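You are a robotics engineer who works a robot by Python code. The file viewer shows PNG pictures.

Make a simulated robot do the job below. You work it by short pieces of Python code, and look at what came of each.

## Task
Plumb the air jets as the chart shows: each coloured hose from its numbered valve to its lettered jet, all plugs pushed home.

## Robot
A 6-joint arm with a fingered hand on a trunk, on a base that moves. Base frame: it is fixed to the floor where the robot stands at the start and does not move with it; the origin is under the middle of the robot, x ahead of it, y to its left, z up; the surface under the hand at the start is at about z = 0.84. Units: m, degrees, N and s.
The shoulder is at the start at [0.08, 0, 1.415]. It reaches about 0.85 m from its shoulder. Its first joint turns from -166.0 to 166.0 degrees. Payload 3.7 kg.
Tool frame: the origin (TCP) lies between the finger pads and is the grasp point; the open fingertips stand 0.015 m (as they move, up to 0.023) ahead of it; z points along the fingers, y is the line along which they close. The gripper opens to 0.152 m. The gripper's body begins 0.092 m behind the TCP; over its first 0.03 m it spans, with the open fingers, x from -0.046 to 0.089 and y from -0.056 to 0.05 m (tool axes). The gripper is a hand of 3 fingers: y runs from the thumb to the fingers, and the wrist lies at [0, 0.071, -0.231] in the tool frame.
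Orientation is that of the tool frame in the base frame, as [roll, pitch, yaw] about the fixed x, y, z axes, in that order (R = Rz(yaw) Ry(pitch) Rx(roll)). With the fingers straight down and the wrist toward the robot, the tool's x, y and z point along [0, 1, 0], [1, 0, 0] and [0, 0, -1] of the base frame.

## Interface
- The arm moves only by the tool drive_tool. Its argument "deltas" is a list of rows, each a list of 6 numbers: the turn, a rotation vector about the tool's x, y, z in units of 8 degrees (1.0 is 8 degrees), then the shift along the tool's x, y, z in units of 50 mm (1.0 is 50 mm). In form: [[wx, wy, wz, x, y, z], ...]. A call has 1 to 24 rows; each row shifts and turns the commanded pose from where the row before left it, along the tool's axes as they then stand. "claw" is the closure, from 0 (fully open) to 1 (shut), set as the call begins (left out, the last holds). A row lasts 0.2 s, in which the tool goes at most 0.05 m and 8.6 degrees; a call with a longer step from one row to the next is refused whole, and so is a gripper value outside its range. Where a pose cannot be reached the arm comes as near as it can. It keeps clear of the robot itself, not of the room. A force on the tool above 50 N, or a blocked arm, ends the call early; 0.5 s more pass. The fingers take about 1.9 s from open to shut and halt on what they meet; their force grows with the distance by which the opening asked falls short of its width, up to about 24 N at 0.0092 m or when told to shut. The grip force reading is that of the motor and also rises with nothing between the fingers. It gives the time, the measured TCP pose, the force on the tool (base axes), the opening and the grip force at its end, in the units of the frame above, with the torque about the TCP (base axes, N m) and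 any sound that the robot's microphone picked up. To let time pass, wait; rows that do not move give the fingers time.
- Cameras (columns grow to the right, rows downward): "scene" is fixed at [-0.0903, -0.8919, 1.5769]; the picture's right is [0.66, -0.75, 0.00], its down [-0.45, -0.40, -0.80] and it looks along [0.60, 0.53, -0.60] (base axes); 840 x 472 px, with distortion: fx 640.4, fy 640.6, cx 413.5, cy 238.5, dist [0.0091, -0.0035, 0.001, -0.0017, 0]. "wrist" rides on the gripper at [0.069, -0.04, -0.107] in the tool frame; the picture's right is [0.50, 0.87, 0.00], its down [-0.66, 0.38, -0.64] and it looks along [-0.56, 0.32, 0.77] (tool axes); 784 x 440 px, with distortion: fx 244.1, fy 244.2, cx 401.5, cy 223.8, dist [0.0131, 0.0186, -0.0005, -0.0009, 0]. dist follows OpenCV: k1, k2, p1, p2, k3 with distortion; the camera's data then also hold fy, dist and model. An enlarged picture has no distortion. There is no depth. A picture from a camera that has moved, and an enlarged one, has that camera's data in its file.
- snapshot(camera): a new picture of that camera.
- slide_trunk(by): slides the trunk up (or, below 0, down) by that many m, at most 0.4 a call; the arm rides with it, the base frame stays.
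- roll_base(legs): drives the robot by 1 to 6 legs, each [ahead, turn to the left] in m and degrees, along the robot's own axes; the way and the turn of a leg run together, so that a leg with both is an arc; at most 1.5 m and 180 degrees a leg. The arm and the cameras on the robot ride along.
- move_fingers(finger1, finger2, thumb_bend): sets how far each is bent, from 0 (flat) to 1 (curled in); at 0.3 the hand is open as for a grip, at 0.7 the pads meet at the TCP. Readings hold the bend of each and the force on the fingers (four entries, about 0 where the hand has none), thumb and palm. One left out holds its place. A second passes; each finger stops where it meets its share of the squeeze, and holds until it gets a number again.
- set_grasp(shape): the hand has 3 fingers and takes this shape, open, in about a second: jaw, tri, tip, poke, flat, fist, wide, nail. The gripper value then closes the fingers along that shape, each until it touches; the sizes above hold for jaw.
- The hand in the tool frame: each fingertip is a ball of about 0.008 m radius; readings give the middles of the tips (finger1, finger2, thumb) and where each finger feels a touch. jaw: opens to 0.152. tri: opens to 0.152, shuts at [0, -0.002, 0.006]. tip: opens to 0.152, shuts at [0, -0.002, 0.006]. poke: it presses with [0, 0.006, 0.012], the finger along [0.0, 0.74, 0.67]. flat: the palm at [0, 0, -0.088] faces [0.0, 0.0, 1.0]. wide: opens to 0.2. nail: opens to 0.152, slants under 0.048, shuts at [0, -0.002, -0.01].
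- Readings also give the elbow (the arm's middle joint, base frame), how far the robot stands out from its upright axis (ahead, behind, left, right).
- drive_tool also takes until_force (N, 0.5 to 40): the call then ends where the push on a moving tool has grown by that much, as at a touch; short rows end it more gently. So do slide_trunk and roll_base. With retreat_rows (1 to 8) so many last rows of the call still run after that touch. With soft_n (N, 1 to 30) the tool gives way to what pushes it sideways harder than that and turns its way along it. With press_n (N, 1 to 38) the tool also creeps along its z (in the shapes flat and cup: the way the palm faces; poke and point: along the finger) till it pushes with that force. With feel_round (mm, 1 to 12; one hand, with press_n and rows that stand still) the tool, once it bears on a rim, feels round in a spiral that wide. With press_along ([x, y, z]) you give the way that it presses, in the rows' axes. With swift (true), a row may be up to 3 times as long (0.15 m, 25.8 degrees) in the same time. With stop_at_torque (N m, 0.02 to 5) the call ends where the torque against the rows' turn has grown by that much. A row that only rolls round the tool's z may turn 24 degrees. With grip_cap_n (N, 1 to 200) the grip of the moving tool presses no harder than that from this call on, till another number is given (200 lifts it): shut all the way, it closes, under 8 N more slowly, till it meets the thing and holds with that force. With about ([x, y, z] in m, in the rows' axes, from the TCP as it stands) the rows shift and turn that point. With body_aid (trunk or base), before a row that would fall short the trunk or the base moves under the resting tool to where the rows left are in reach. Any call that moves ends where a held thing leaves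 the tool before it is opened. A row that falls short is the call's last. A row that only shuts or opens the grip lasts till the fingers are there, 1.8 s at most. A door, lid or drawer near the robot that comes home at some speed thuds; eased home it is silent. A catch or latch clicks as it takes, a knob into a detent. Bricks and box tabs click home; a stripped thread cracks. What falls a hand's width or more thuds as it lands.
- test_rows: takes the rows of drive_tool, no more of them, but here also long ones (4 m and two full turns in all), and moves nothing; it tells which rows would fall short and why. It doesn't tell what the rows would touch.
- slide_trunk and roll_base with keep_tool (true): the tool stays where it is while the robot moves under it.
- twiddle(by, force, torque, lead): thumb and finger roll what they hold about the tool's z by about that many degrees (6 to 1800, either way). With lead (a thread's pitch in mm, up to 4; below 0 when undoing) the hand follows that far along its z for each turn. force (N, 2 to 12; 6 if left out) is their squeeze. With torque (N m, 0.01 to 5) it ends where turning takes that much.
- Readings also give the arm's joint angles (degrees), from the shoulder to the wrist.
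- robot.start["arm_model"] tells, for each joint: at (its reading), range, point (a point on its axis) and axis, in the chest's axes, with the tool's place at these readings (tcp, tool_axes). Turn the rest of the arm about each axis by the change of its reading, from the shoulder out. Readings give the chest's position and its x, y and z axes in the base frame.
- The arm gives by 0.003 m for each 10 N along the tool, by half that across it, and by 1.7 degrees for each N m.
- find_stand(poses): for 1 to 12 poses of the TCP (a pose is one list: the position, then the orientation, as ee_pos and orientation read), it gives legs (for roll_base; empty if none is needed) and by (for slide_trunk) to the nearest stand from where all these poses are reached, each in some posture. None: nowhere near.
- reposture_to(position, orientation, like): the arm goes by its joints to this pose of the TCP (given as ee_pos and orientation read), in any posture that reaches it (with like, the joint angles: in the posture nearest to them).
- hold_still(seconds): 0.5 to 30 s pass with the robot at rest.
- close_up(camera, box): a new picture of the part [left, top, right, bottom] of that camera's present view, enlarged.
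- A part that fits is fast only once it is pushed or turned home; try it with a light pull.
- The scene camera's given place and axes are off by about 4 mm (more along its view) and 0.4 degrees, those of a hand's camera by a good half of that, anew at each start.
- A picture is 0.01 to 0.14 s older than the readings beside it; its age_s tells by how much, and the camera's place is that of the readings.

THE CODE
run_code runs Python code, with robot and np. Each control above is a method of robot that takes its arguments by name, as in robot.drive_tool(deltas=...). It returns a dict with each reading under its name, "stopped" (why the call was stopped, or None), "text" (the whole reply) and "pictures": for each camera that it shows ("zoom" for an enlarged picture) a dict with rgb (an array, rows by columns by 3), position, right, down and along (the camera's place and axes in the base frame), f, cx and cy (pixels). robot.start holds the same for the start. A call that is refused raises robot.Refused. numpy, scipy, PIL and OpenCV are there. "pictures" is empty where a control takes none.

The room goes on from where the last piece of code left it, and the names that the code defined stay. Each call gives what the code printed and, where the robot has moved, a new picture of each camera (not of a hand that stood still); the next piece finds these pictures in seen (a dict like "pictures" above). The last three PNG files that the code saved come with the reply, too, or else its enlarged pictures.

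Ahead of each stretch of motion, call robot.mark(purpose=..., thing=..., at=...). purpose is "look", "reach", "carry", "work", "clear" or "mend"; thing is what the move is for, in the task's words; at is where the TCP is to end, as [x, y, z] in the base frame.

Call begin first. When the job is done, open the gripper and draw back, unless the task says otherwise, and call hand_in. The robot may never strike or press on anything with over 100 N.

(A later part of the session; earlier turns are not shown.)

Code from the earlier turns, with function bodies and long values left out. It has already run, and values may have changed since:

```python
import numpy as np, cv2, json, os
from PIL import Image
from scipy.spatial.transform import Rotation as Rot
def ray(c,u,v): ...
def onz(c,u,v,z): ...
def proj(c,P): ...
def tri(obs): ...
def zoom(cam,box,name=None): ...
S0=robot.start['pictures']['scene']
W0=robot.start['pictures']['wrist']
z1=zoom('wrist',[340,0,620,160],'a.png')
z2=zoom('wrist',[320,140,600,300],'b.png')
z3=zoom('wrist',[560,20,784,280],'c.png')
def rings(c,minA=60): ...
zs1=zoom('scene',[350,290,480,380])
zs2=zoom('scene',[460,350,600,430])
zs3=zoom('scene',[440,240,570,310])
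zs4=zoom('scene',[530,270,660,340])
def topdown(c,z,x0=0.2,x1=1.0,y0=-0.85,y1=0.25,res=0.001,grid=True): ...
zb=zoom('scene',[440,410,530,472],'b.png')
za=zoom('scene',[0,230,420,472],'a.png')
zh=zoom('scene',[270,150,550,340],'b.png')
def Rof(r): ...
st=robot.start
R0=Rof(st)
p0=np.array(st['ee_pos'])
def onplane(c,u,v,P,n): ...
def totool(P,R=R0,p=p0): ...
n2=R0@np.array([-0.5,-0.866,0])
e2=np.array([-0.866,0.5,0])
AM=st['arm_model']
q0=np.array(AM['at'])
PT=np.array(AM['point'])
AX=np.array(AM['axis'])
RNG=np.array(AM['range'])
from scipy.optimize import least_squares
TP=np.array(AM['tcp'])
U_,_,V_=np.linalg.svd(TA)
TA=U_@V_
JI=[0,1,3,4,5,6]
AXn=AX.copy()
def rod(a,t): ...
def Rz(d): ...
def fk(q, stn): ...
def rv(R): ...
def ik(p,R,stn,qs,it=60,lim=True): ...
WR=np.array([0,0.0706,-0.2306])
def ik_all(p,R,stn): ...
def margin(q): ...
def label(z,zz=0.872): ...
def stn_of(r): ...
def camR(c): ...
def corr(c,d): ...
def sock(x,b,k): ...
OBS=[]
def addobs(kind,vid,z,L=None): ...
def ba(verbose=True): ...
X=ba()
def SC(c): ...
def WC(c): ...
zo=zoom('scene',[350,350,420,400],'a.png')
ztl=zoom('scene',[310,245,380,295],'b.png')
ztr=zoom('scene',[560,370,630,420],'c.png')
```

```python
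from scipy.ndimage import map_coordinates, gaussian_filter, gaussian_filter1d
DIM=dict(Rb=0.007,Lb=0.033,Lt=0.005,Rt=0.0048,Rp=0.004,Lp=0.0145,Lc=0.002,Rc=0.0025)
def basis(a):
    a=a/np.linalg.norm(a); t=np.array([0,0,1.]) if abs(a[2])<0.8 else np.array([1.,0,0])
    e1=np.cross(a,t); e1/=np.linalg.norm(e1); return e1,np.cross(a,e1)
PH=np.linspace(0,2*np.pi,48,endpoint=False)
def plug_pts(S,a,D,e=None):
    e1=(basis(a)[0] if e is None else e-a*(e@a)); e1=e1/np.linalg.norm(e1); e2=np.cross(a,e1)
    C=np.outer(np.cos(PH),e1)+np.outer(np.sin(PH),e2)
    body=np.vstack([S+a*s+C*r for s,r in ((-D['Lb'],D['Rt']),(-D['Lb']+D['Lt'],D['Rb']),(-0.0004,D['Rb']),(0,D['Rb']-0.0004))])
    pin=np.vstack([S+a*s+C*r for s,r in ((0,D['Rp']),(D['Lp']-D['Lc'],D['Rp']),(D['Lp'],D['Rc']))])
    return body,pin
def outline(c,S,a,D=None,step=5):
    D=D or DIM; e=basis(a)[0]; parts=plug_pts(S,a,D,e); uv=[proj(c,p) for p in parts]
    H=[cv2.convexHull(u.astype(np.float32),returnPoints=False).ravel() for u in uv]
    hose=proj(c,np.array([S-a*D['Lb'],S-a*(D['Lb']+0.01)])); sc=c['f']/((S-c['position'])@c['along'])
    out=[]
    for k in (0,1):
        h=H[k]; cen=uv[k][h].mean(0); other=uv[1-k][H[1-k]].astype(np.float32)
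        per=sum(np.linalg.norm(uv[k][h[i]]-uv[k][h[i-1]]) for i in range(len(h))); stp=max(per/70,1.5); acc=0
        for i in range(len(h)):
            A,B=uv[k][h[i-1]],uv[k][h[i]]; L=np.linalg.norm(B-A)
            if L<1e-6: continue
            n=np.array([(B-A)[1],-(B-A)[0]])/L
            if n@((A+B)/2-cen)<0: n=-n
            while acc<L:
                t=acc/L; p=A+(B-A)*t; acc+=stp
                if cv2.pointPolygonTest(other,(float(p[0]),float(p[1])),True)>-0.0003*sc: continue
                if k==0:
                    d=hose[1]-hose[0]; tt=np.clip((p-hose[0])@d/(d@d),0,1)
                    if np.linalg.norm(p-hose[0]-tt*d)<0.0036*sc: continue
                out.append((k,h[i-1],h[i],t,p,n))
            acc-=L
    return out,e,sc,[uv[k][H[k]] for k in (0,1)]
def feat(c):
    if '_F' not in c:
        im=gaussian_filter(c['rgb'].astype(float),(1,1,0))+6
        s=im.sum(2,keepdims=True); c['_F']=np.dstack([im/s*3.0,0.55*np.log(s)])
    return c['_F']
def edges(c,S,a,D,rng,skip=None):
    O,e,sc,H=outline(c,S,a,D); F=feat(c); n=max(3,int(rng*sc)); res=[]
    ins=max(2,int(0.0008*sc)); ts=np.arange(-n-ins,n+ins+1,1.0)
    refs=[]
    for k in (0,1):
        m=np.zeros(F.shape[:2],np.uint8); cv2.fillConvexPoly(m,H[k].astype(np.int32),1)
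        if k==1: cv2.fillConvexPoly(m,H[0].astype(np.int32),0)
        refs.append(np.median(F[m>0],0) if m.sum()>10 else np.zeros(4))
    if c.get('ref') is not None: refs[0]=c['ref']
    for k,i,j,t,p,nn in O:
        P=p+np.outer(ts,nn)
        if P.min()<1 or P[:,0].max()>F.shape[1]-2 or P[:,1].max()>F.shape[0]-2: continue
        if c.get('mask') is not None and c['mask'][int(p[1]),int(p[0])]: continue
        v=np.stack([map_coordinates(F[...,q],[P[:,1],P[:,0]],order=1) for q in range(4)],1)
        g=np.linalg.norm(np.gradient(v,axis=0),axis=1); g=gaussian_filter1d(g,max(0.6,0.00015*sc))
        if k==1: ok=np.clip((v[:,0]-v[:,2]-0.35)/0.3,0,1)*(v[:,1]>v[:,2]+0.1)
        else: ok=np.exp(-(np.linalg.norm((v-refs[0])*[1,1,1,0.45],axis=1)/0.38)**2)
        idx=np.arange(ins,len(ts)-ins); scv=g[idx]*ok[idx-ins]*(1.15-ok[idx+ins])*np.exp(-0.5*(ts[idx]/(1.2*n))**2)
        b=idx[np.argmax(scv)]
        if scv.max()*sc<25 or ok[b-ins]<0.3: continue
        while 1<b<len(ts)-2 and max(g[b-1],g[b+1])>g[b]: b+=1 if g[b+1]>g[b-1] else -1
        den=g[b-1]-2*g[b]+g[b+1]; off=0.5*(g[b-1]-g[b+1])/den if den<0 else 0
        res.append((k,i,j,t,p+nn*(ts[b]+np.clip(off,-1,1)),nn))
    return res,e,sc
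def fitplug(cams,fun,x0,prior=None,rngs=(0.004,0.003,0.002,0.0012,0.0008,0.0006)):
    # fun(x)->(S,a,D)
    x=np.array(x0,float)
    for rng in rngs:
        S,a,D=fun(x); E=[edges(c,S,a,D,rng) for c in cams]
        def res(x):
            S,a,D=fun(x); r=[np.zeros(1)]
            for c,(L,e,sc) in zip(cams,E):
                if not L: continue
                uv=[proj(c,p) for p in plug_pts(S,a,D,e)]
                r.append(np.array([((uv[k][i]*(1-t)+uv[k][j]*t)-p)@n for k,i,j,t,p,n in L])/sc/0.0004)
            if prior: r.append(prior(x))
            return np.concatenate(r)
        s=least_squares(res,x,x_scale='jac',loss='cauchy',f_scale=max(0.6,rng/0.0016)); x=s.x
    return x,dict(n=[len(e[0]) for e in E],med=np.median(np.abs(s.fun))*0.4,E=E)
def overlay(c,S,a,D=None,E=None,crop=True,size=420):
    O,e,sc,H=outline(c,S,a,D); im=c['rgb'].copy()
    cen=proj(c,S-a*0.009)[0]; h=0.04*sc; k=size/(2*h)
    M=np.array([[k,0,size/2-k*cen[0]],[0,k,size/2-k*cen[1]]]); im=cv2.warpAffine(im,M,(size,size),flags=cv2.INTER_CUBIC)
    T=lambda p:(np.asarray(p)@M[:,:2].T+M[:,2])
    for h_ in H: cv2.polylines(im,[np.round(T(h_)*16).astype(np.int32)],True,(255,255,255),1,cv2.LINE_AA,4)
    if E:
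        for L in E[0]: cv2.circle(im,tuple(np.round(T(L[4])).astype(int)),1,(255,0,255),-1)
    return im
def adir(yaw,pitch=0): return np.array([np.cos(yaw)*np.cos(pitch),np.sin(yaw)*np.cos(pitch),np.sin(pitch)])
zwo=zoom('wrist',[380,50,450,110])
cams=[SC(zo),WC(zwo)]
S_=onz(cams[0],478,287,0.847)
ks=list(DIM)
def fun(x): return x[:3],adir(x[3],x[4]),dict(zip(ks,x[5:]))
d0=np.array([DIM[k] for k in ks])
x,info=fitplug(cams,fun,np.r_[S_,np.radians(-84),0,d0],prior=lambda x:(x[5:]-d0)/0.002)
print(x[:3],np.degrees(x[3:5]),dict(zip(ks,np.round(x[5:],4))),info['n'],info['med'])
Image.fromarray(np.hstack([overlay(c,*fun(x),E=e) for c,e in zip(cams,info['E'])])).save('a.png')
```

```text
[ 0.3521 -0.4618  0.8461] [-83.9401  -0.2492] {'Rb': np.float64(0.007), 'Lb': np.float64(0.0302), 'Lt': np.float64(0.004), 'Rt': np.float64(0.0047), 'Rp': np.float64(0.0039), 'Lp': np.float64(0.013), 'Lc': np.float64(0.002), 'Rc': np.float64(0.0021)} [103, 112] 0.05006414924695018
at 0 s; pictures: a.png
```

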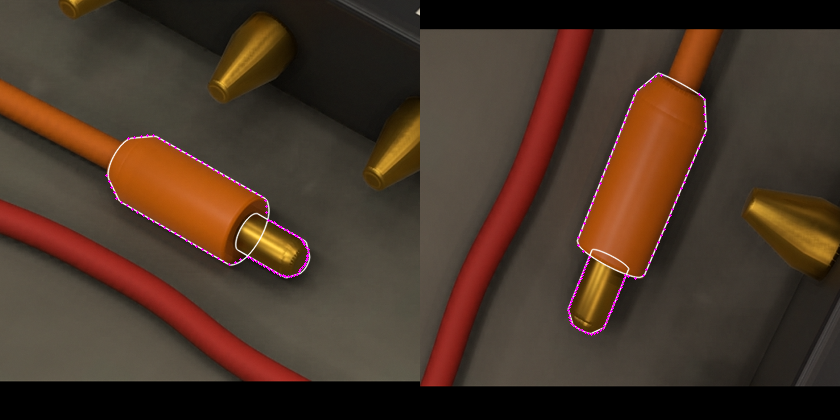

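```python
DIM.update(Rb=0.007,Lb=0.030,Lt=0.004,Rt=0.0047,Rp=0.0039,Lp=0.013,Lc=0.002,Rc=0.0022)
ZP=0.8461
CAM0={'scene':S0,'wrist':W0}
def zoom_at(cam,P,half=0.045,cur=None):
    c=cur if cur is not None else (S0 if cam=='scene' else robot.snapshot(camera='wrist')['pictures']['wrist'])
    cc=SC(c) if cam=='scene' else WC(c)
    u,v=proj(cc,P)[0]; h=max(half*c['f']/((P-c['position'])@c['along']),22); Hh,Ww=c['rgb'].shape[:2]
    box=[max(0,u-h*1.3),max(0,v-h),min(Ww,u+h*1.3),min(Hh,v+h)]
    z=zoom(cam,box); o=SC(z) if cam=='scene' else WC(z); o['raw']={a:b for a,b in z.items() if a!='rgb'}; return o
def fit_lying(cams,S,yaw,z=None,rngs=(0.005,0.004,0.003,0.002,0.0012,0.0008,0.0006),zs=0.0003,ps=1.0):
    z=ZP if z is None else z
    f=lambda x:(x[:3],adir(x[3],x[4]),DIM)
    x,info=fitplug(cams,f,np.r_[S[:2],z,yaw,0],prior=lambda x:np.array([(x[2]-z)/zs*5,x[4]/np.radians(ps)*5]),rngs=rngs)
    return x,info,[overlay(c,*f(x),E=e,size=280) for c,e in zip(cams,info['E'])]
def tile(ims,n=4,name='a.png'):
    ims=list(ims)
    while len(ims)%n and len(ims)>n: ims.append(np.zeros_like(ims[0]))
    Image.fromarray(np.vstack([np.hstack(ims[i:i+n]) for i in range(0,len(ims),n)])).save(name)
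guess={'redR':(0.351,-0.628,-84),'redL':(0.301,-0.125,96),'orL':(0.305,0.055,96),'puL':(0.421,0.133,96),'teL':(0.478,-0.192,96),'teR':(0.528,-0.692,-84),'bkR':(0.761,-0.467,-84),'blR':(0.801,-0.605,-84),'grR':(0.825,-0.528,-84),'pkR':(0.838,-0.279,-84),'whR':(0.891,-0.592,-84),'yeR':(0.911,-0.319,-84)}
PL={'orR':np.r_[0.3521,-0.4618,ZP,np.radians(-83.9),0]}; ims=[]
for k,(a,b,y) in guess.items():
    u,v=proj(S0,np.array([a,b,0.845]))[0]; S=onz(SC(S0),u,v,ZP)
    c=zoom_at('scene',S); x,info,im=fit_lying([c],S,np.radians(y)); PL[k]=x; ims+=im
    print(k,x[:3],np.degrees(x[3:]),info['n'],round(info['med'],3))
tile(ims)
c=SC(ztl); print('chart edge',onz(c,150,0,ZP-0.007),onz(c,490,168,ZP-0.007),onz(c,693,182,ZP-0.007),onz(c,838,62,ZP-0.007))
print('purple hose',[onz(c,u,v,ZP-0.004) for u,v in [(10,185),(170,258),(320,330),(440,398)]])
c=SC(ztr); print('block edge',[onz(c,u,v,0.8757) for u,v in [(10,163),(466,398)]])
c=WC(z1); print('purple R',onz(c,530,222,ZP),onz(c,592,133,ZP))
```

```text
redR [ 0.3483 -0.6368  0.8461] [-84.1669  -0.0051] [108] 0.027
redL [ 0.2968 -0.1414  0.8461] [95.8269  0.0375] [94] 0.07
orL [0.3007 0.034  0.8461] [95.8343  0.0398] [90] 0.072
puL [0.4149 0.109  0.8461] [95.744   0.0194] [88] 0.066
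teL [ 0.4731 -0.2065  0.8461] [95.631   0.0003] [97] 0.042
teR [ 0.5231 -0.7016  0.8461] [-84.4285   0.006 ] [111] 0.037
bkR [ 0.754  -0.478   0.8461] [-85.088    0.0015] [102] 0.033
blR [ 0.7939 -0.6147  0.8461] [-84.2518   0.0116] [110] 0.047
grR [ 0.8168 -0.5385  0.8461] [-84.3606   0.0093] [107] 0.056
pkR [ 0.8279 -0.2935  0.8461] [-84.9506  -0.039 ] [103] 0.078
whR [ 0.8827 -0.6023  0.8461] [-85.2626   0.006 ] [110] 0.051
yeR [ 0.9013 -0.3322  0.8461] [-82.9532  -0.0252] [106] 0.067
chart edge [ 0.4992 -0.132   0.8391] [ 0.5076 -0.2194  0.8391] [ 0.5303 -0.2511  0.8391] [ 0.5753 -0.2465  0.8391]
purple hose [array([ 0.4413, -0.1583,  0.8421]), array([ 0.4472, -0.1967,  0.8421]), array([ 0.4518, -0.2325,  0.8421]), array([ 0.4535, -0.2625,  0.8421])]
block edge [array([ 0.4733, -0.653 ,  0.8757]), array([ 0.48  , -0.7231,  0.8757])]
purple R [ 0.467  -0.3887  0.8461] [ 0.4641 -0.3563  0.8461]
at 0 s; pictures: a.png
```

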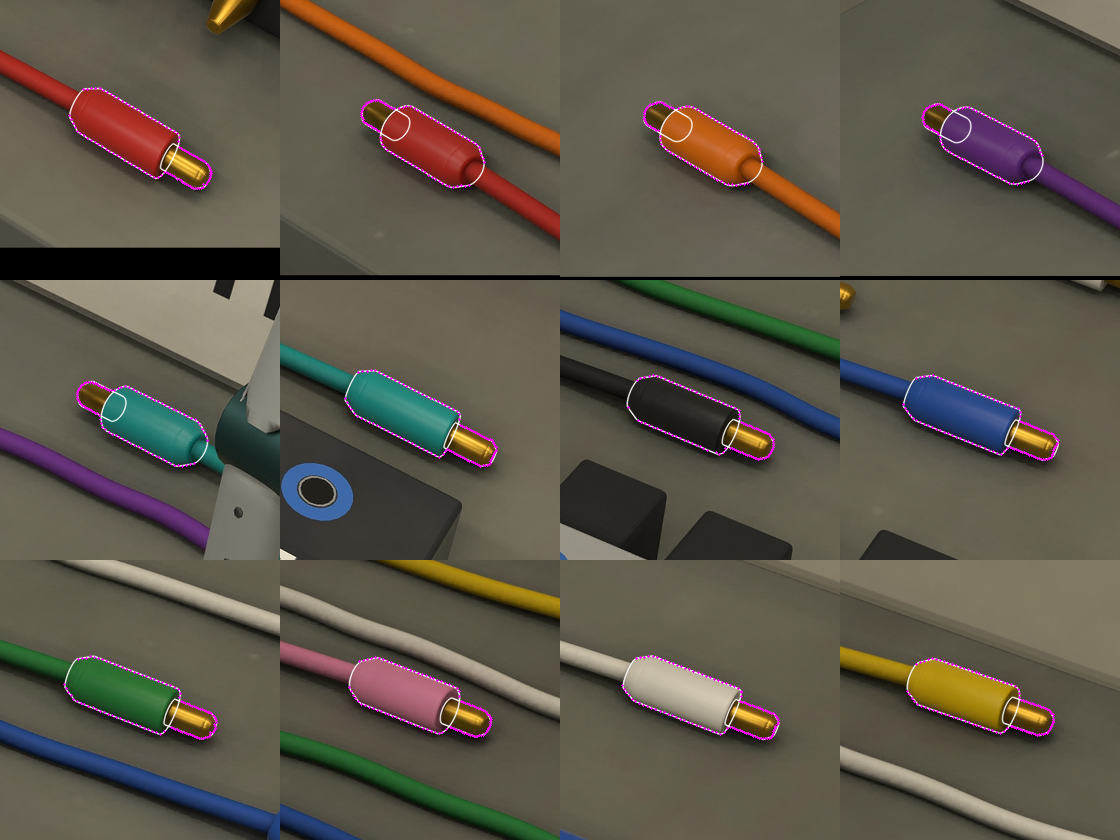

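```python
TA_=X[3]; Wv=np.array([np.cos(TA_),np.sin(TA_),0]); Vv=np.array([np.sin(TA_),-np.cos(TA_),0]); Zv=np.array([0,0,1.])
def wv(P): P=np.asarray(P); return np.stack([P@Wv,P@Vv,P[...,2]],-1)
def P_(w,v,z): return w*Wv+v*Vv+z*Zv
PIN=np.array([0,0.009,0.006])
def R_pick(yaw,th):
    a=adir(yaw); t=np.radians(th); z=np.cos(t)*a-np.sin(t)*Zv; y=-np.sin(t)*a-np.cos(t)*Zv
    return np.stack([np.cross(y,z),y,z],1)
def R_ins(lean,th):
    h=adir(lean); t=np.radians(th); z=-np.cos(t)*Zv-np.sin(t)*h; y=np.sin(t)*Zv-np.cos(t)*h
    return np.stack([np.cross(y,z),y,z],1)
def pose_pick(x,th,back=0.02):
    R=R_pick(x[3],th); return x[:3]-adir(x[3])*back+[0,0,0.002]-R@PIN,R
def pose_ins(b,k,lean,th,h=0.02):
    R=R_ins(lean,th); return sock(X,b,k)+[0,0,h]-R@PIN,R
poses={'teR':pose_pick(PL['teR'],45),'redR':pose_pick(PL['redR'],45),'orL':pose_pick(PL['orL'],45),'puL':pose_pick(PL['puL'],45),'teL':pose_pick(PL['teL'],45),
 'blR':pose_pick(PL['blR'],45),'yeR':pose_pick(PL['yeR'],45),'whR':pose_pick(PL['whR'],45),'farL':pose_pick(np.r_[P_(0.78,0.3,ZP),TA_+np.pi/2],45),
 'A':pose_ins(0,0,TA_+np.pi,45),'J':pose_ins(0,9,TA_+np.pi,45),'1':pose_ins(1,0,TA_,45),'10':pose_ins(1,9,TA_,45)}
for stn in [(0.0,0,0,1.41),(0.0,-0.33,0,1.35),(0.15,-0.35,0,1.35),(0.27,-0.35,0,1.3)]:
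    print('stand',stn)
    for k,(p,R) in poses.items():
        s=ik_all(p,R,stn); s=[q for q in s if margin(q)>-15]
        print('  ',k,[(np.round(q[JI]).astype(int).tolist(),round(margin(q)),'elb z %.2f'%fk(q,stn)[2][2][2]) for q in s])
```

```text
stand (0.0, 0, 0, 1.41)
   teR []
   redR []
   orL []
   puL [([19, 20, 49, 76, -111, 65], 4, 'elb z 1.10')]
   teL []
   blR []
   yeR []
   whR []
   farL []
   A [([59, 23, 73, 5, -95, -65], 20, 'elb z 1.11')]
   J []
   1 []
   10 []
stand (0.0, -0.33, 0, 1.35)
   teR [([19, 30, 46, -91, -65, -76], 44, 'elb z 1.07'), ([19, 30, 46, 89, 65, 104], -10, 'elb z 1.07')]
   redR [([18, -7, 97, -85, -67, -92], 48, 'elb z 1.01'), ([17, -7, 97, 95, 67, 88], -12, 'elb z 1.01')]
   orL [([-29, -3, 93, 85, -67, 92], 48, 'elb z 1.01'), ([-29, -3, 93, -95, 67, -88], -12, 'elb z 1.01')]
   puL [([-30, 22, 59, 89, -65, 82], 50, 'elb z 1.05'), ([-30, 22, 59, -91, 65, -98], -10, 'elb z 1.05')]
   teL [([14, 26, 53, 81, -108, 76], 7, 'elb z 1.06')]
   blR []
   yeR []
   whR []
   farL []
   A [([11, -9, 129, 2, -115, -16], 0, 'elb z 1.01')]
   J [([56, 28, 78, 5, -104, -61], 11, 'elb z 1.07')]
   1 []
   10 []
stand (0.15, -0.35, 0, 1.35)
   teR [([24, 0, 89, -84, -60, -92], 55, 'elb z 1.01'), ([24, 0, 89, 96, 60, 88], -5, 'elb z 1.01')]
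   redR [([31, -31, 114, -89, -53, -85], 33, 'elb z 1.04'), ([31, -31, 114, 91, 53, 95], 2, 'elb z 1.04')]
   orL [([-59, -19, 107, 85, -37, 93], 40, 'elb z 1.02'), ([-59, -19, 107, -95, 37, -87], 18, 'elb z 1.02')]
   puL [([-48, 2, 87, 84, -48, 93], 60, 'elb z 1.01'), ([-48, 2, 87, -96, 48, -87], 7, 'elb z 1.01')]
   teL [([18, -3, 93, 84, -114, 88], 1, 'elb z 1.01')]
   blR []
   yeR []
   whR []
   farL []
   A [([17, -39, 146, 2, -103, -23], 1, 'elb z 1.06')]
   J [([74, 14, 101, 5, -114, -77], 1, 'elb z 1.03')]
   1 [([-3, 41, 54, 0, -100, 177], -5, 'elb z 1.12')]
   10 []
stand (0.27, -0.35, 0, 1.3)
   teR [([39, -18, 117, -74, -47, -107], 30, 'elb z 0.96'), ([39, -18, 117, 106, 48, 73], 7, 'elb z 0.96')]
   redR [([114, -41, 128, 85, -29, 93], 19, 'elb z 1.02'), ([114, -41, 128, -95, 30, -87], 19, 'elb z 1.02')]
   orL [([-100, -24, 121, -17, -13, -163], 9, 'elb z 0.97'), ([-100, -24, 121, 163, 13, 17], 1, 'elb z 0.97')]
   puL [([-69, -9, 110, 61, -31, 121], 37, 'elb z 0.96'), ([-69, -9, 110, -119, 31, -59], 24, 'elb z 0.96')]
   teL [([31, -22, 120, 90, -127, 96], -12, 'elb z 0.97')]
   blR [([5, 22, 71, -84, -80, -93], 35, 'elb z 1.00')]
   yeR []
   whR []
   farL [([12, 38, 41, 82, -106, 77], 9, 'elb z 1.05')]
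   A [([156, -40, 158, 2, -122, -161], -11, 'elb z 1.02')]
   J [([93, 15, 111, 6, -127, -95], -12, 'elb z 0.98')]
   1 [([-3, 21, 101, 0, -128, 177], -13, 'elb z 0.99')]
   10 [([36, 45, 57, -3, -106, 138], 9, 'elb z 1.08')]
at 0 s; pictures: none, as the robot has not moved
```

```python
poses['1r']=pose_ins(1,0,TA_+np.pi,45); poses['10r']=pose_ins(1,9,TA_+np.pi,45); poses['10v']=pose_ins(1,9,TA_-np.pi/2,45);poses['5']=pose_ins(1,4,TA_,45)
poses['midL']=pose_pick(np.r_[P_(0.47,0.35,ZP),TA_+np.pi/2],45)
seeds={'pickR':[10,20,0,60,-85,-70,-90],'pickL':[0,20,0,60,85,-80,90],'ins':[20,20,0,70,0,-100,-30],'insf':[20,30,0,60,0,-100,150]}
def seed(k): return seeds['pickR' if k.endswith('R') else 'pickL' if k.endswith('L') else 'insf' if k in('1','5','10') else 'ins']
for bv in (0.30,0.40):
  for bw in (-0.05,0.05,0.12,0.2,0.27):
    b=P_(bw,bv,0); row=[]
    for k,(p,R) in poses.items():
        ok=[]
        for cz in np.arange(1.16,1.481,0.04):
            stn=(b[0],b[1],np.degrees(TA_),cz); q,e=ik(p,R,stn,seed(k),it=25,lim=False)
            q=(q+180)%360-180; qq=q.copy(); qq[6]=0
            if e<1e-4 and margin(qq)>5 and fk(q,stn)[2][2][2]>0.98: ok.append(cz)
        row.append('%s:%s'%(k,'%d-%d'%(round(min(ok)*100-100),round(max(ok)*100-100)) if ok else '--'))
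    print(bv,bw,' '.join(row))
```

```text
0.3 -0.05 teR:28-32 redR:36-48 orL:36-48 puL:32-40 teL:36-36 blR:-- yeR:-- whR:-- farL:-- A:40-48 J:32-44 1:-- 10:-- 1r:32-48 10r:-- 10v:-- 5:-- midL:--
0.3 0.05 teR:32-40 redR:32-48 orL:32-48 puL:32-48 teL:-- blR:-- yeR:-- whR:-- farL:-- A:40-48 J:36-48 1:20-24 10:-- 1r:36-48 10r:24-36 10v:-- 5:-- midL:--
0.3 0.12 teR:32-44 redR:32-48 orL:32-48 puL:36-48 teL:-- blR:20-20 yeR:-- whR:-- farL:-- A:36-48 J:36-48 1:32-40 10:-- 1r:40-48 10r:28-40 10v:-- 5:24-32 midL:--
0.3 0.2 teR:36-48 redR:32-32 orL:28-48 puL:32-48 teL:-- blR:28-32 yeR:-- whR:16-16 farL:-- A:36-48 J:36-48 1:40-48 10:-- 1r:40-48 10r:32-48 10v:-- 5:32-44 midL:--
0.3 0.27 teR:36-48 redR:32-48 orL:28-48 puL:32-48 teL:-- blR:32-40 yeR:24-28 whR:24-32 farL:-- A:40-48 J:36-48 1:40-48 10:24-32 1r:36-48 10r:36-48 10v:-- 5:40-48 midL:--
0.4 -0.05 teR:28-36 redR:36-48 orL:32-48 puL:28-36 teL:32-40 blR:-- yeR:-- whR:-- farL:-- A:40-48 J:36-48 1:-- 10:-- 1r:36-48 10r:24-36 10v:-- 5:-- midL:--
0.4 0.05 teR:32-44 redR:32-48 orL:36-48 puL:32-44 teL:32-48 blR:-- yeR:-- whR:-- farL:-- A:36-48 J:40-48 1:24-28 10:-- 1r:40-48 10r:32-48 10v:-- 5:16-20 midL:44-44
0.4 0.12 teR:36-48 redR:28-48 orL:32-48 puL:32-48 teL:36-48 blR:20-24 yeR:-- whR:-- farL:-- A:40-48 J:40-48 1:32-40 10:-- 1r:40-48 10r:36-48 10v:16-20 5:32-40 midL:--
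0.4 0.2 teR:32-48 redR:28-32 orL:32-44 puL:36-48 teL:48-48 blR:28-36 yeR:-- whR:20-24 farL:24-28 A:40-48 J:40-48 1:40-48 10:28-36 1r:40-48 10r:36-48 10v:28-36 5:36-48 midL:--
0.4 0.27 teR:32-48 redR:36-48 orL:32-48 puL:36-48 teL:-- blR:32-44 yeR:-- whR:28-32 farL:28-36 A:-- J:40-48 1:44-48 10:36-44 1r:36-48 10r:40-48 10v:32-40 5:40-48 midL:--
at 0 s; pictures: none, as the robot has not moved
```

```python
def sim_legs(s,legs,n=20):
    x,y,h=s; out=[]
    for a,t in legs:
        for i in range(n):
            hm=np.radians(h+t/n/2); x+=a/n*np.cos(hm); y+=a/n*np.sin(hm); h+=t/n; out.append((x,y,h))
    return np.array(out)
goal=P_(0.12,0.395,0)
def f(x): return sim_legs((0.001,0,0),[[x[0],-70],[x[1],0],[0.30,70+np.degrees(TA_)]])[-1][:2]-goal[:2]
s=least_squares(f,[-0.15,0.3]); LEGS=[[s.x[0],-70],[s.x[1],0],[0.30,70+np.degrees(TA_)]]; print(LEGS,goal)
path=sim_legs((0.001,0,0),LEGS)
legpts=[P_(w,v,0)[:2] for w in (0.28,0.32) for v in (-0.11,-0.07,0.76,0.80)]
for p in path[::4]:
    R=Rz(p[2])[:2,:2]; d=min(np.linalg.norm((R.T@(l-p[:2]))/[0.268,0.304]) for l in legpts)
    col=max((R@np.array(c)+p[:2])@Wv[:2] for c in [(-0.06,0.3),(-0.06,-0.15),(-0.27,0.15),(-0.27,-0.15)])
    print(np.round(p,3),'leg ratio %.2f'%d,'column w %.2f'%col,'hand',np.round(R@p0[:2]+p[:2],2))
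c=SC(za); print('leg',[wv(onz(c,u,v,0.0)) for u,v in [(390,438)]])
for u,v in [(272,97),(342,141),(390,438),(438,465)]:
    p,d=ray(c,u,v); print([wv(p+d*((w-p@Wv)/(d@Wv))) for w in (0.26,0.28,0.30)])
zf=zoom('wrist',[0,0,400,440],'a.png')
```

```text
[[np.float64(-0.28244019825740774), -70], [np.float64(0.40957344096083487), 0], [0.3, np.float64(75.8953181412685)]] [ 0.1599 -0.3806  0.    ]
[-0.013  0.    -3.5  ] leg ratio 1.10 column w -0.02 hand [ 0.31 -0.5 ]
[ -0.069   0.011 -17.5  ] leg ratio 1.27 column w -0.00 hand [ 0.12 -0.56]
[ -0.12    0.034 -31.5  ] leg ratio 1.40 column w 0.02 hand [-0.07 -0.56]
[ -0.164   0.069 -45.5  ] leg ratio 1.50 column w 0.04 hand [-0.26 -0.52]
[ -0.198   0.114 -59.5  ] leg ratio 1.58 column w 0.06 hand [-0.43 -0.44]
[ -0.209   0.133 -70.   ] leg ratio 1.59 column w 0.08 hand [-0.54 -0.37]
[ -0.181   0.056 -70.   ] leg ratio 1.51 column w 0.10 hand [-0.51 -0.44]
[ -0.153  -0.021 -70.   ] leg ratio 1.45 column w 0.12 hand [-0.49 -0.52]
[ -0.125  -0.098 -70.   ] leg ratio 1.46 column w 0.14 hand [-0.46 -0.6 ]
[ -0.097  -0.175 -70.   ] leg ratio 1.53 column w 0.16 hand [-0.43 -0.67]
[ -0.071  -0.247 -66.205] leg ratio 1.63 column w 0.17 hand [-0.37 -0.77]
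[ -0.039  -0.298 -51.026] leg ratio 1.67 column w 0.15 hand [-0.19 -0.88]
[  0.004  -0.339 -35.847] leg ratio 1.69 column w 0.12 hand [ 0.01 -0.94]
[  0.057  -0.367 -20.668] leg ratio 1.69 column w 0.10 hand [ 0.22 -0.94]
[ 0.115 -0.381 -5.489] leg ratio 1.47 column w 0.08 hand [ 0.42 -0.9 ]
leg [array([ 0.3331, -0.2373,  0.    ])]
[array([ 0.26  , -0.081 ,  0.7771]), array([ 0.28  , -0.1246,  0.7409]), array([ 0.3   , -0.1682,  0.7046])]
[array([0.26  , 0.0249, 0.7772]), array([ 0.28  , -0.0139,  0.741 ]), array([ 0.3   , -0.0527,  0.7047])]
[array([ 0.26  , -0.0783,  0.2242]), array([ 0.28  , -0.1218,  0.1628]), array([ 0.3   , -0.1654,  0.1014])]
[array([0.26  , 0.017 , 0.2525]), array([ 0.28  , -0.0222,  0.1924]), array([ 0.3   , -0.0614,  0.1323])]
at 0 s; pictures: a.png
```

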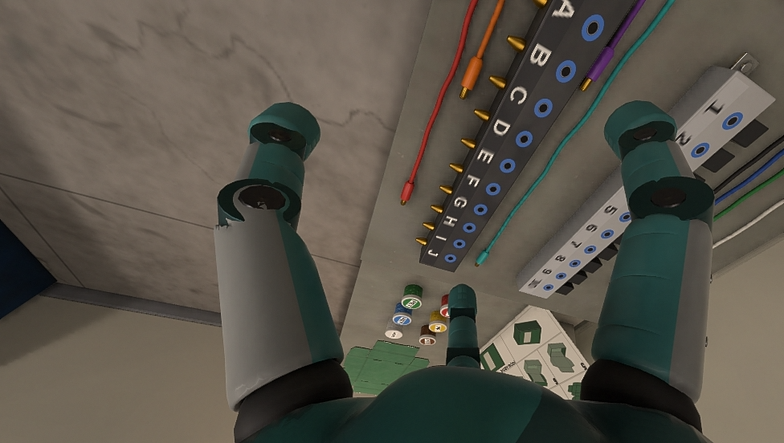

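```python
LEGS=[[-0.13,-55],[0.16,-35],[0.095,0],[0.335,95.9]]
print(sim_legs((0.001,0,0),LEGS)[-1])
pk,Rk=pose_pick(PL['teR'],45)
robot.mark(purpose='reach',thing='teal hose',at=[float(a) for a in pk])
r=robot.roll_base(legs=LEGS); print(r['text']); last=r
```

```text
[ 0.1582 -0.3866  5.9   ]
time_s: 9.5
ee_pos: [0.5467, -0.8434, 1.0556]
orientation: [179.9, 0.0, 95.4]
force: [-0.7, -0.4, 0.1]
wrist_torque: [0.01, -0.02, -0.02]
grip_width: 0.1517
finger_force: 0.1
shape: jaw
bend: [0.3, 0.3, 0.3]
finger forces: [0.0, 0.0, 0.0, 0.1, 0.0, 0.0]
fingertips: [[0.0733, 0.0427, 0.0058], [-0.0726, 0.0425, 0.0057], [0.0004, -0.0832, 0.0054]]
joint angles: [54.4, 72.9, 0.0, 11.2, -33.1, -107.0, -57.8]
elbow: [0.4498, -0.6432, 1.3494]
trunk travel left (down, up): [-0.775, 0.065]
robot x, y, heading: [0.1516, -0.397, 5.6]
stands out: [0.485, 0.268, 0.304, 0.568]
chest position: [0.1498, -0.3965, 1.413]
chest axes: [[0.9956, 0.0937, 0.0008], [-0.0937, 0.9956, 0.0005], [-0.0007, -0.0005, 1.0]]
cut short: leg 4
at 10 s; pictures: scene, wrist
```

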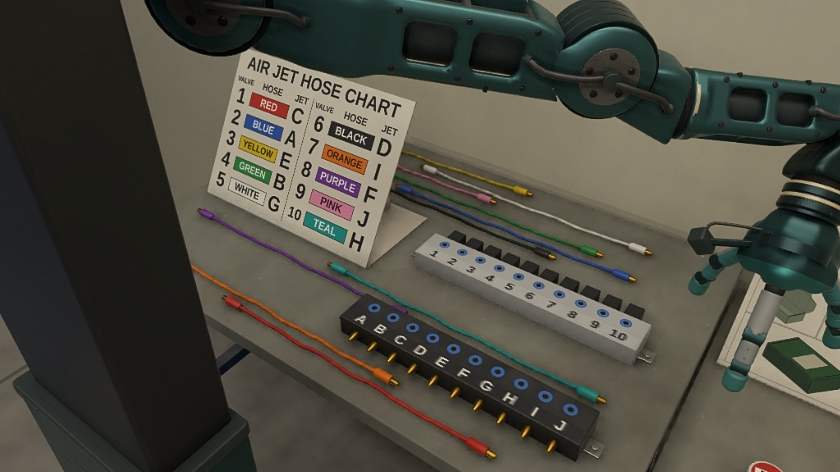

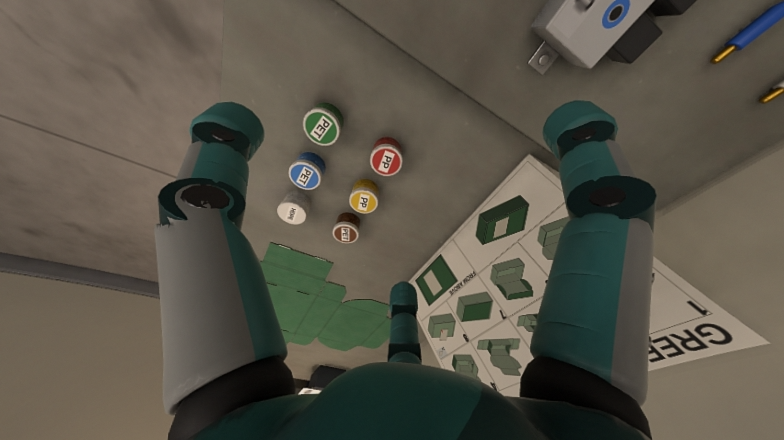

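```python
print(r['stopped'], r.get('cut short'))
zc=zoom('scene',[195,40,435,275],'a.png')
c=SC(seen['scene'])
BL=onz(c,208,189,0.841); BR=onz(c,367,267,0.841); print(wv(BL),wv(BR))
print('top',wv(onplane(c,244,49,BL,Vv)),wv(onplane(c,415,101,BR,Vv)))
zz=zoom('wrist',[520,0,784,120],'b.png')
for e in rings(zz): print(onz(WC(zz),e[0],e[1],X[6]),sock(X,1,9))
zq=zoom('scene',[370,140,470,220],'c.png')
for u,v in [(188,262),(228,412),(245,420),(15,378),(62,470),(232,470)]:
    print((u,v),[wv(onz(c,u,v,z))[:2] for z in (0.8,0.9,1.0,1.1)])
```

```text
None leg 4
[ 0.49   -0.1298  0.841 ] [0.4866 0.3008 0.841 ]
top [ 0.6431 -0.1298  1.0953] [0.6321 0.3008 1.1062]
[ 0.654  -0.67    0.8752] [ 0.6572 -0.6712  0.8752]
(188, 262) [array([ 0.3367, -0.0159]), array([0.27  , 0.0995]), array([0.2034, 0.215 ]), array([0.1367, 0.3304])]
(228, 412) [array([0.1463, 0.3124]), array([0.1042, 0.3855]), array([0.062 , 0.4586]), array([0.0199, 0.5318])]
(245, 420) [array([0.1511, 0.3433]), array([0.1083, 0.4124]), array([0.0656, 0.4816]), array([0.0229, 0.5507])]
(15, 378) [array([-0.001, -0.003]), array([-0.0242,  0.1108]), array([-0.0473,  0.2246]), array([-0.0704,  0.3384])]
(62, 470) [array([-0.0477,  0.2045]), array([-0.0648,  0.2915]), array([-0.0819,  0.3786]), array([-0.099 ,  0.4656])]
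(232, 470) [array([0.085 , 0.3902]), array([0.0508, 0.4533]), array([0.0166, 0.5164]), array([-0.0176,  0.5795])]
at 10 s; pictures: a.png, b.png, c.png
```

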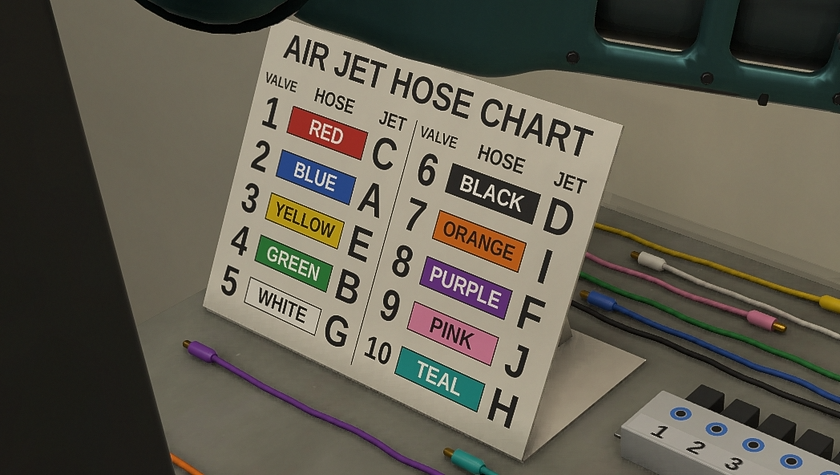

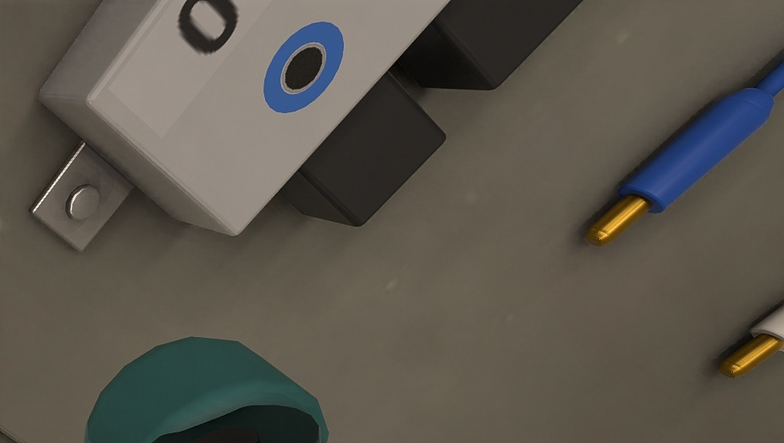

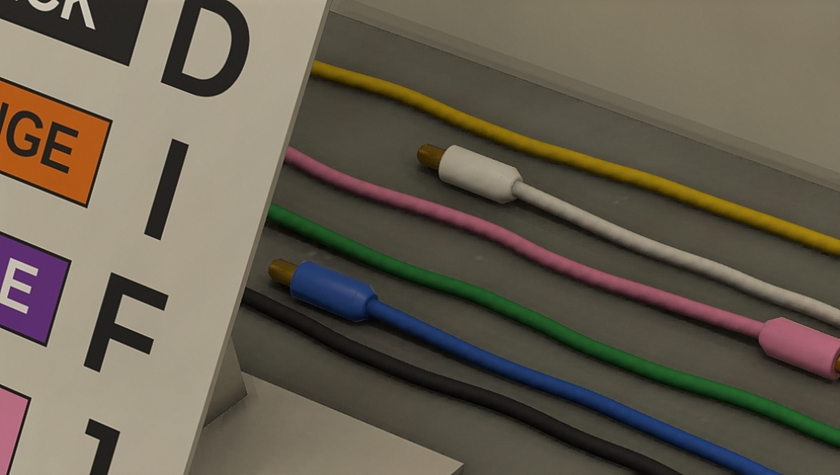

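```python
addobs('w',1,zz)
r=robot.move_fingers(finger1=0.6,finger2=0.6,thumb_bend=0.8); print(r['text']); last=r
zoom('scene',[660,200,840,400],'a.png'); zoom('wrist',[250,60,560,330],'b.png')
```

```text
time_s: 10.8
ee_pos: [0.549, -0.8438, 1.0558]
orientation: [179.9, 0.0, 95.4]
force: [0.0, -0.4, 0.0]
mean force: [-0.01, 0.22, 0.18]
wrist_torque: [0.01, -0.02, 0.0]
grip_width: 0.0279
finger_force: 0.1
shape: fingers
bend: [0.55, 0.55, 0.67]
finger forces: [0.0, 0.1, 0.0, 0.0, 0.0, 0.0]
fingertips: [[0.0305, 0.0173, 0.0102], [-0.0299, 0.0173, 0.0106], [0.0007, -0.0119, 0.0049]]
joint angles: [54.4, 72.9, 0.0, 11.2, -33.1, -107.0, -57.8]
elbow: [0.4498, -0.6432, 1.3494]
trunk travel left (down, up): [-0.775, 0.065]
robot x, y, heading: [0.1515, -0.397, 5.6]
stands out: [0.486, 0.268, 0.304, 0.548]
chest position: [0.1496, -0.3959, 1.4146]
chest axes: [[0.9956, 0.0939, 0.0001], [-0.0939, 0.9956, 0.0002], [-0.0001, -0.0002, 1.0]]
at 11 s; pictures: scene, wrist, a.png, b.png
```

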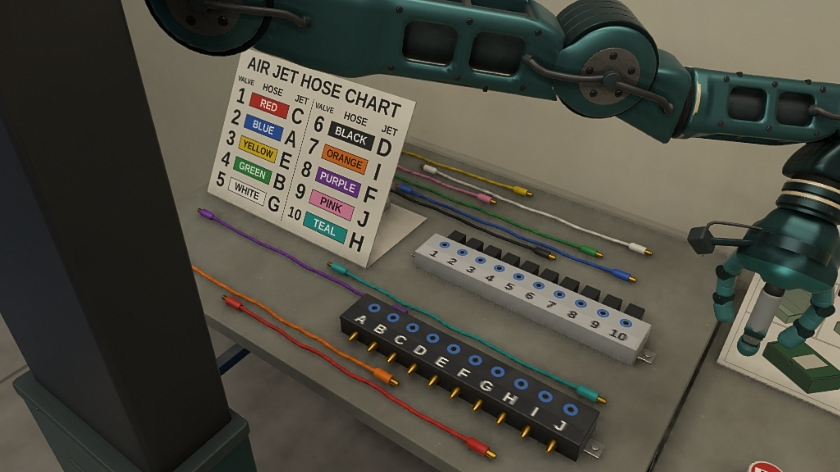

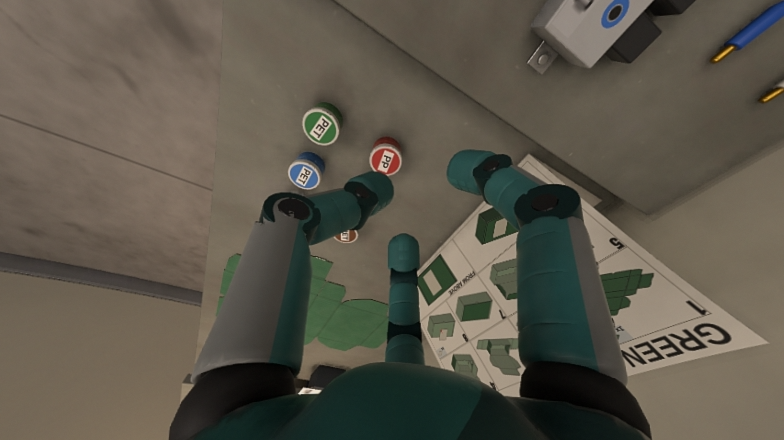

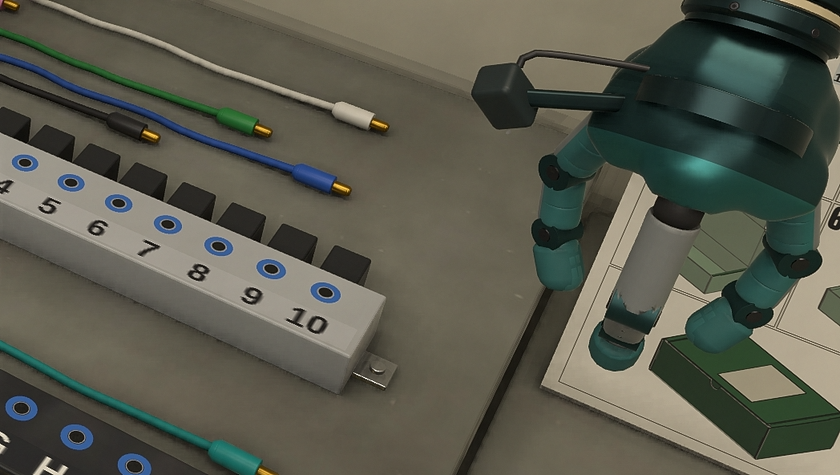

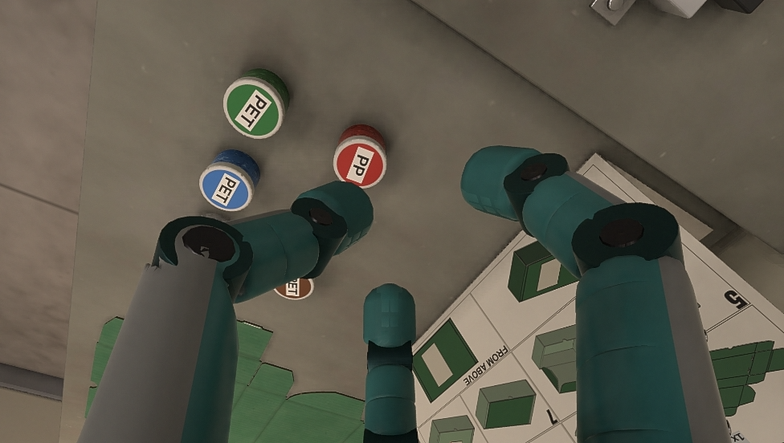

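```python
s=robot.snapshot(camera='wrist'); print(s['text']); print(s.keys())
c=WC(zoom('wrist',[230,110,620,380],'b.png'))
Rt=Rof(r); pt=np.array(r['ee_pos'])
print(proj(c,np.array([pt+Rt@np.array(t) for t in r['fingertips']])))
```

```text
taken
dict_keys(['stopped', 'text', 'taken', 'pictures'])
[[443.4374 106.6448]
 [352.8822 218.6383]
 [322.9865 143.9616]]
at 11 s; pictures: b.png
```

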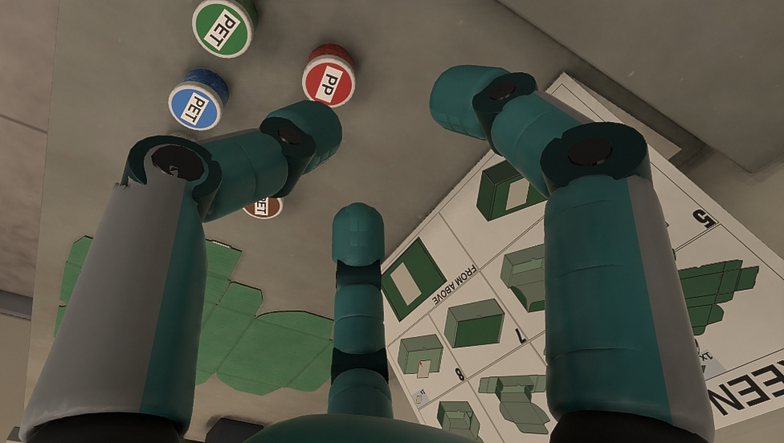

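```python
r=robot.move_fingers(finger1=0.6,finger2=0.6,thumb_bend=0.8); last=r
def brief(r,ks=('time_s','ee_pos','orientation','force','wrist_torque','grip_width','finger_force','bend','finger forces','fingertips','joint angles')):
    print('stopped:',r['stopped'],'|',' | '.join('%s %s'%(k,r[k]) for k in ks if k in r))
    base={'stopped','text','time_s','ee_pos','orientation','force','wrist_torque','grip_width','finger_force','shape','bend','finger forces','fingertips','joint angles','elbow','trunk travel left (down, up)','robot x, y, heading','stands out','chest position','chest axes','pictures'}
    ex={k:v for k,v in r.items() if k not in base}
    if ex: print('   extra:',ex)
brief(r)
zoom('scene',[690,220,840,380],'a.png'); zoom('wrist',[230,110,620,380],'b.png')
```

```text
stopped: None | time_s 12.1 | ee_pos [0.5491, -0.8437, 1.0558] | orientation [179.9, 0.0, 95.4] | force [0.5, -0.4, -0.1] | wrist_torque [-0.05, 0.03, -0.01] | grip_width 0.0145 | finger_force 0.1 | bend [0.6, 0.6, 0.84] | finger forces [0.0, 0.1, 0.1, 0.1, 0.0, 0.0] | fingertips [[0.0236, 0.0141, 0.0067], [-0.0236, 0.0142, 0.0075], [-0.0006, 0.0117, -0.0113]] | joint angles [54.4, 72.9, 0.0, 11.2, -33.1, -107.0, -57.8]
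   extra: {'mean force': [0.12, 0.14, 0.11]}
at 12 s; pictures: scene, wrist, a.png, b.png
```

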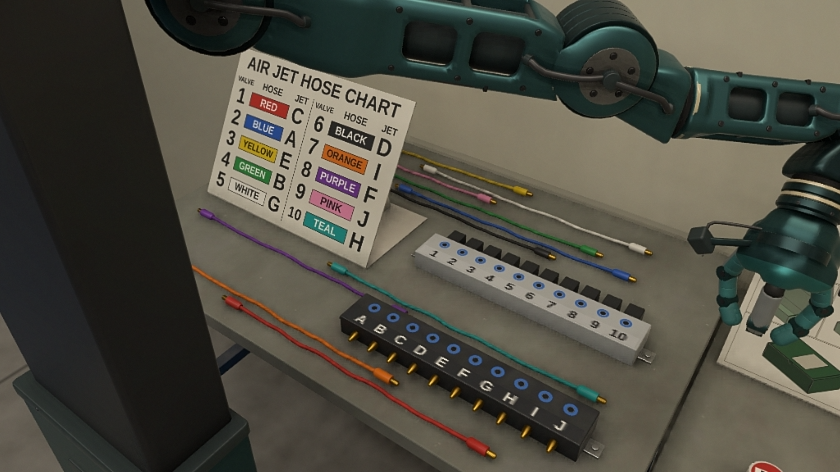

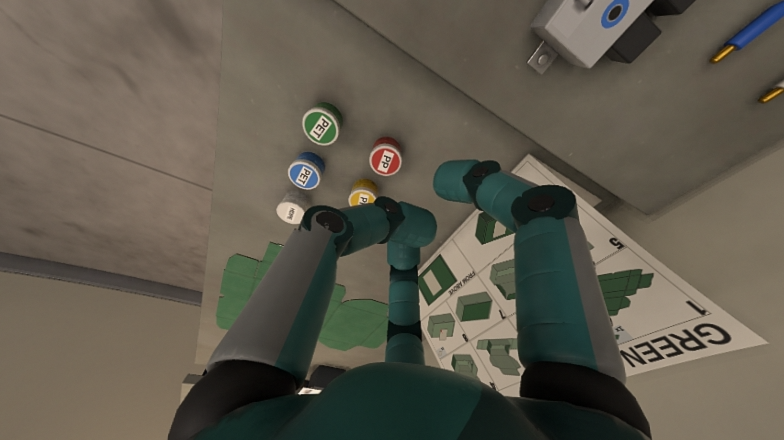

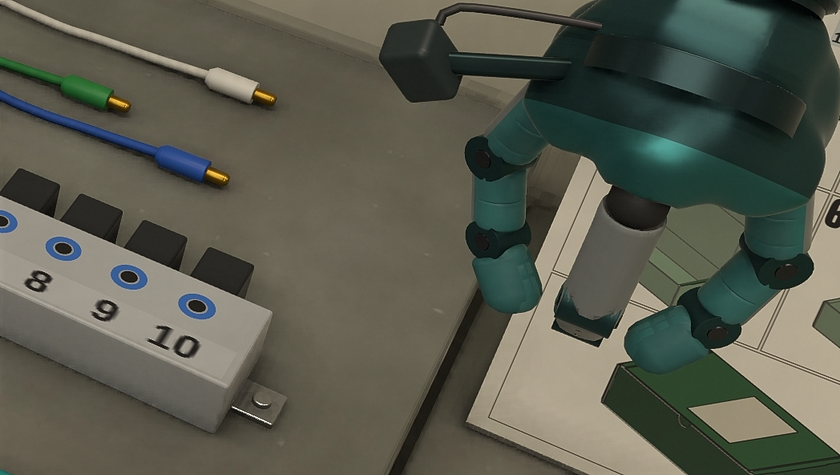

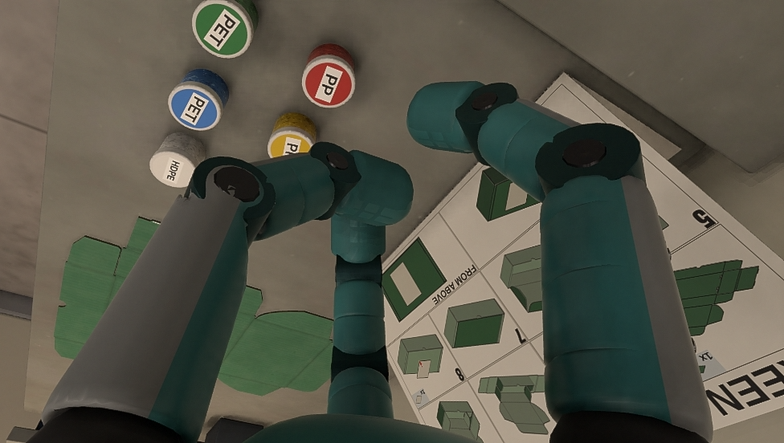

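```python
def cam_tool(c,r):
    R=Rof(r);p=np.array(r['ee_pos']); o={k:v for k,v in c.items() if k!='_F'}
    o['position']=R.T@(np.array(c['position'])-p)
    for k in ('right','down','along'): o[k]=R.T@np.array(c[k])
    return o
cz=cam_tool(WC(zoom('wrist',[230,110,620,380])),last); print(cz['position'],cz['right'],cz['along'],cz['f'])
c0=cam_tool(WC(W0),st)
E1=np.array([0.866,0.5,0]);N1=np.array([0.5,-0.866,0]); ET=np.array([0,-1.,0]);NT=np.array([1.,0,0])
def rz(c,u,v,E,N,off): P=onplane(c,u,v,N*off,N); return np.round([P@E,P[2]],4)
for o1,o2 in ((0.011,0.009),(0.0125,0.0105)):
    print('open thumb',rz(c0,204,196,ET,NT,o1),rz(c0,219,136,ET,NT,o2),' f1',rz(c0,607,196,E1,N1,o1),rz(c0,586,135,E1,N1,o2))
    print('.55 f1',rz(cz,590,151,E1,N1,o1),rz(cz,502,91,E1,N1,o2),'.67 th',rz(cz,178,162,ET,NT,o1),rz(cz,289,135,ET,NT,o2))
    print('.6 f1',rz(cz,584,154,E1,N1,o1),rz(cz,483,101,E1,N1,o2),'.84 th',rz(cz,236,184,ET,NT,o1),rz(cz,337,158,ET,NT,o2))
print('f1 tip end',rz(cz,408,120,E1,N1,0),rz(cz,440,84,E1,N1,0),rz(cz,440,150,E1,N1,0),'thumb end',rz(cz,412,205,ET,NT,0))
im=cz['rgb'].copy()
for t in last['fingertips']:
    u,v=proj(cz,np.array(t))[0]; d=np.linalg.norm(np.array(t)-cz['position']); cv2.circle(im,(int(u),int(v)),int(0.008*cz['f']/d),(255,255,0),1)
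Image.fromarray(im).save('a.png')
zoom('wrist',[400,130,520,230],'b.png')
zoom('scene',[700,260,830,360],'c.png')
```

```text
[ 0.0727 -0.0412 -0.1091] [ 0.4996  0.8662 -0.0011] [-0.5577  0.3226  0.7648] 403.4
open thumb [ 0.0691 -0.05  ] [ 0.0818 -0.0173]  f1 [ 0.0713 -0.0519] [ 0.0832 -0.0186]
.55 f1 [ 0.0592 -0.0457] [ 0.0517 -0.01  ] .67 th [ 0.0479 -0.0415] [ 0.0259 -0.0115]
.6 f1 [ 0.058  -0.0459] [ 0.0463 -0.0105] .84 th [ 0.0354 -0.0412] [ 0.0104 -0.0119]
open thumb [ 0.0684 -0.0514] [ 0.0808 -0.0195]  f1 [ 0.0706 -0.0533] [ 0.0822 -0.0208]
.55 f1 [ 0.0588 -0.0473] [ 0.0514 -0.0123] .67 th [ 0.0478 -0.0432] [ 0.0263 -0.0138]
.6 f1 [ 0.0576 -0.0475] [ 0.0462 -0.0128] .84 th [ 0.0356 -0.0428] [ 0.0111 -0.0142]
f1 tip end [0.0223 0.0129] [0.0365 0.0261] [ 0.0301 -0.0108] thumb end [-0.024  -0.0054]
at 12 s; pictures: a.png, b.png, c.png
```

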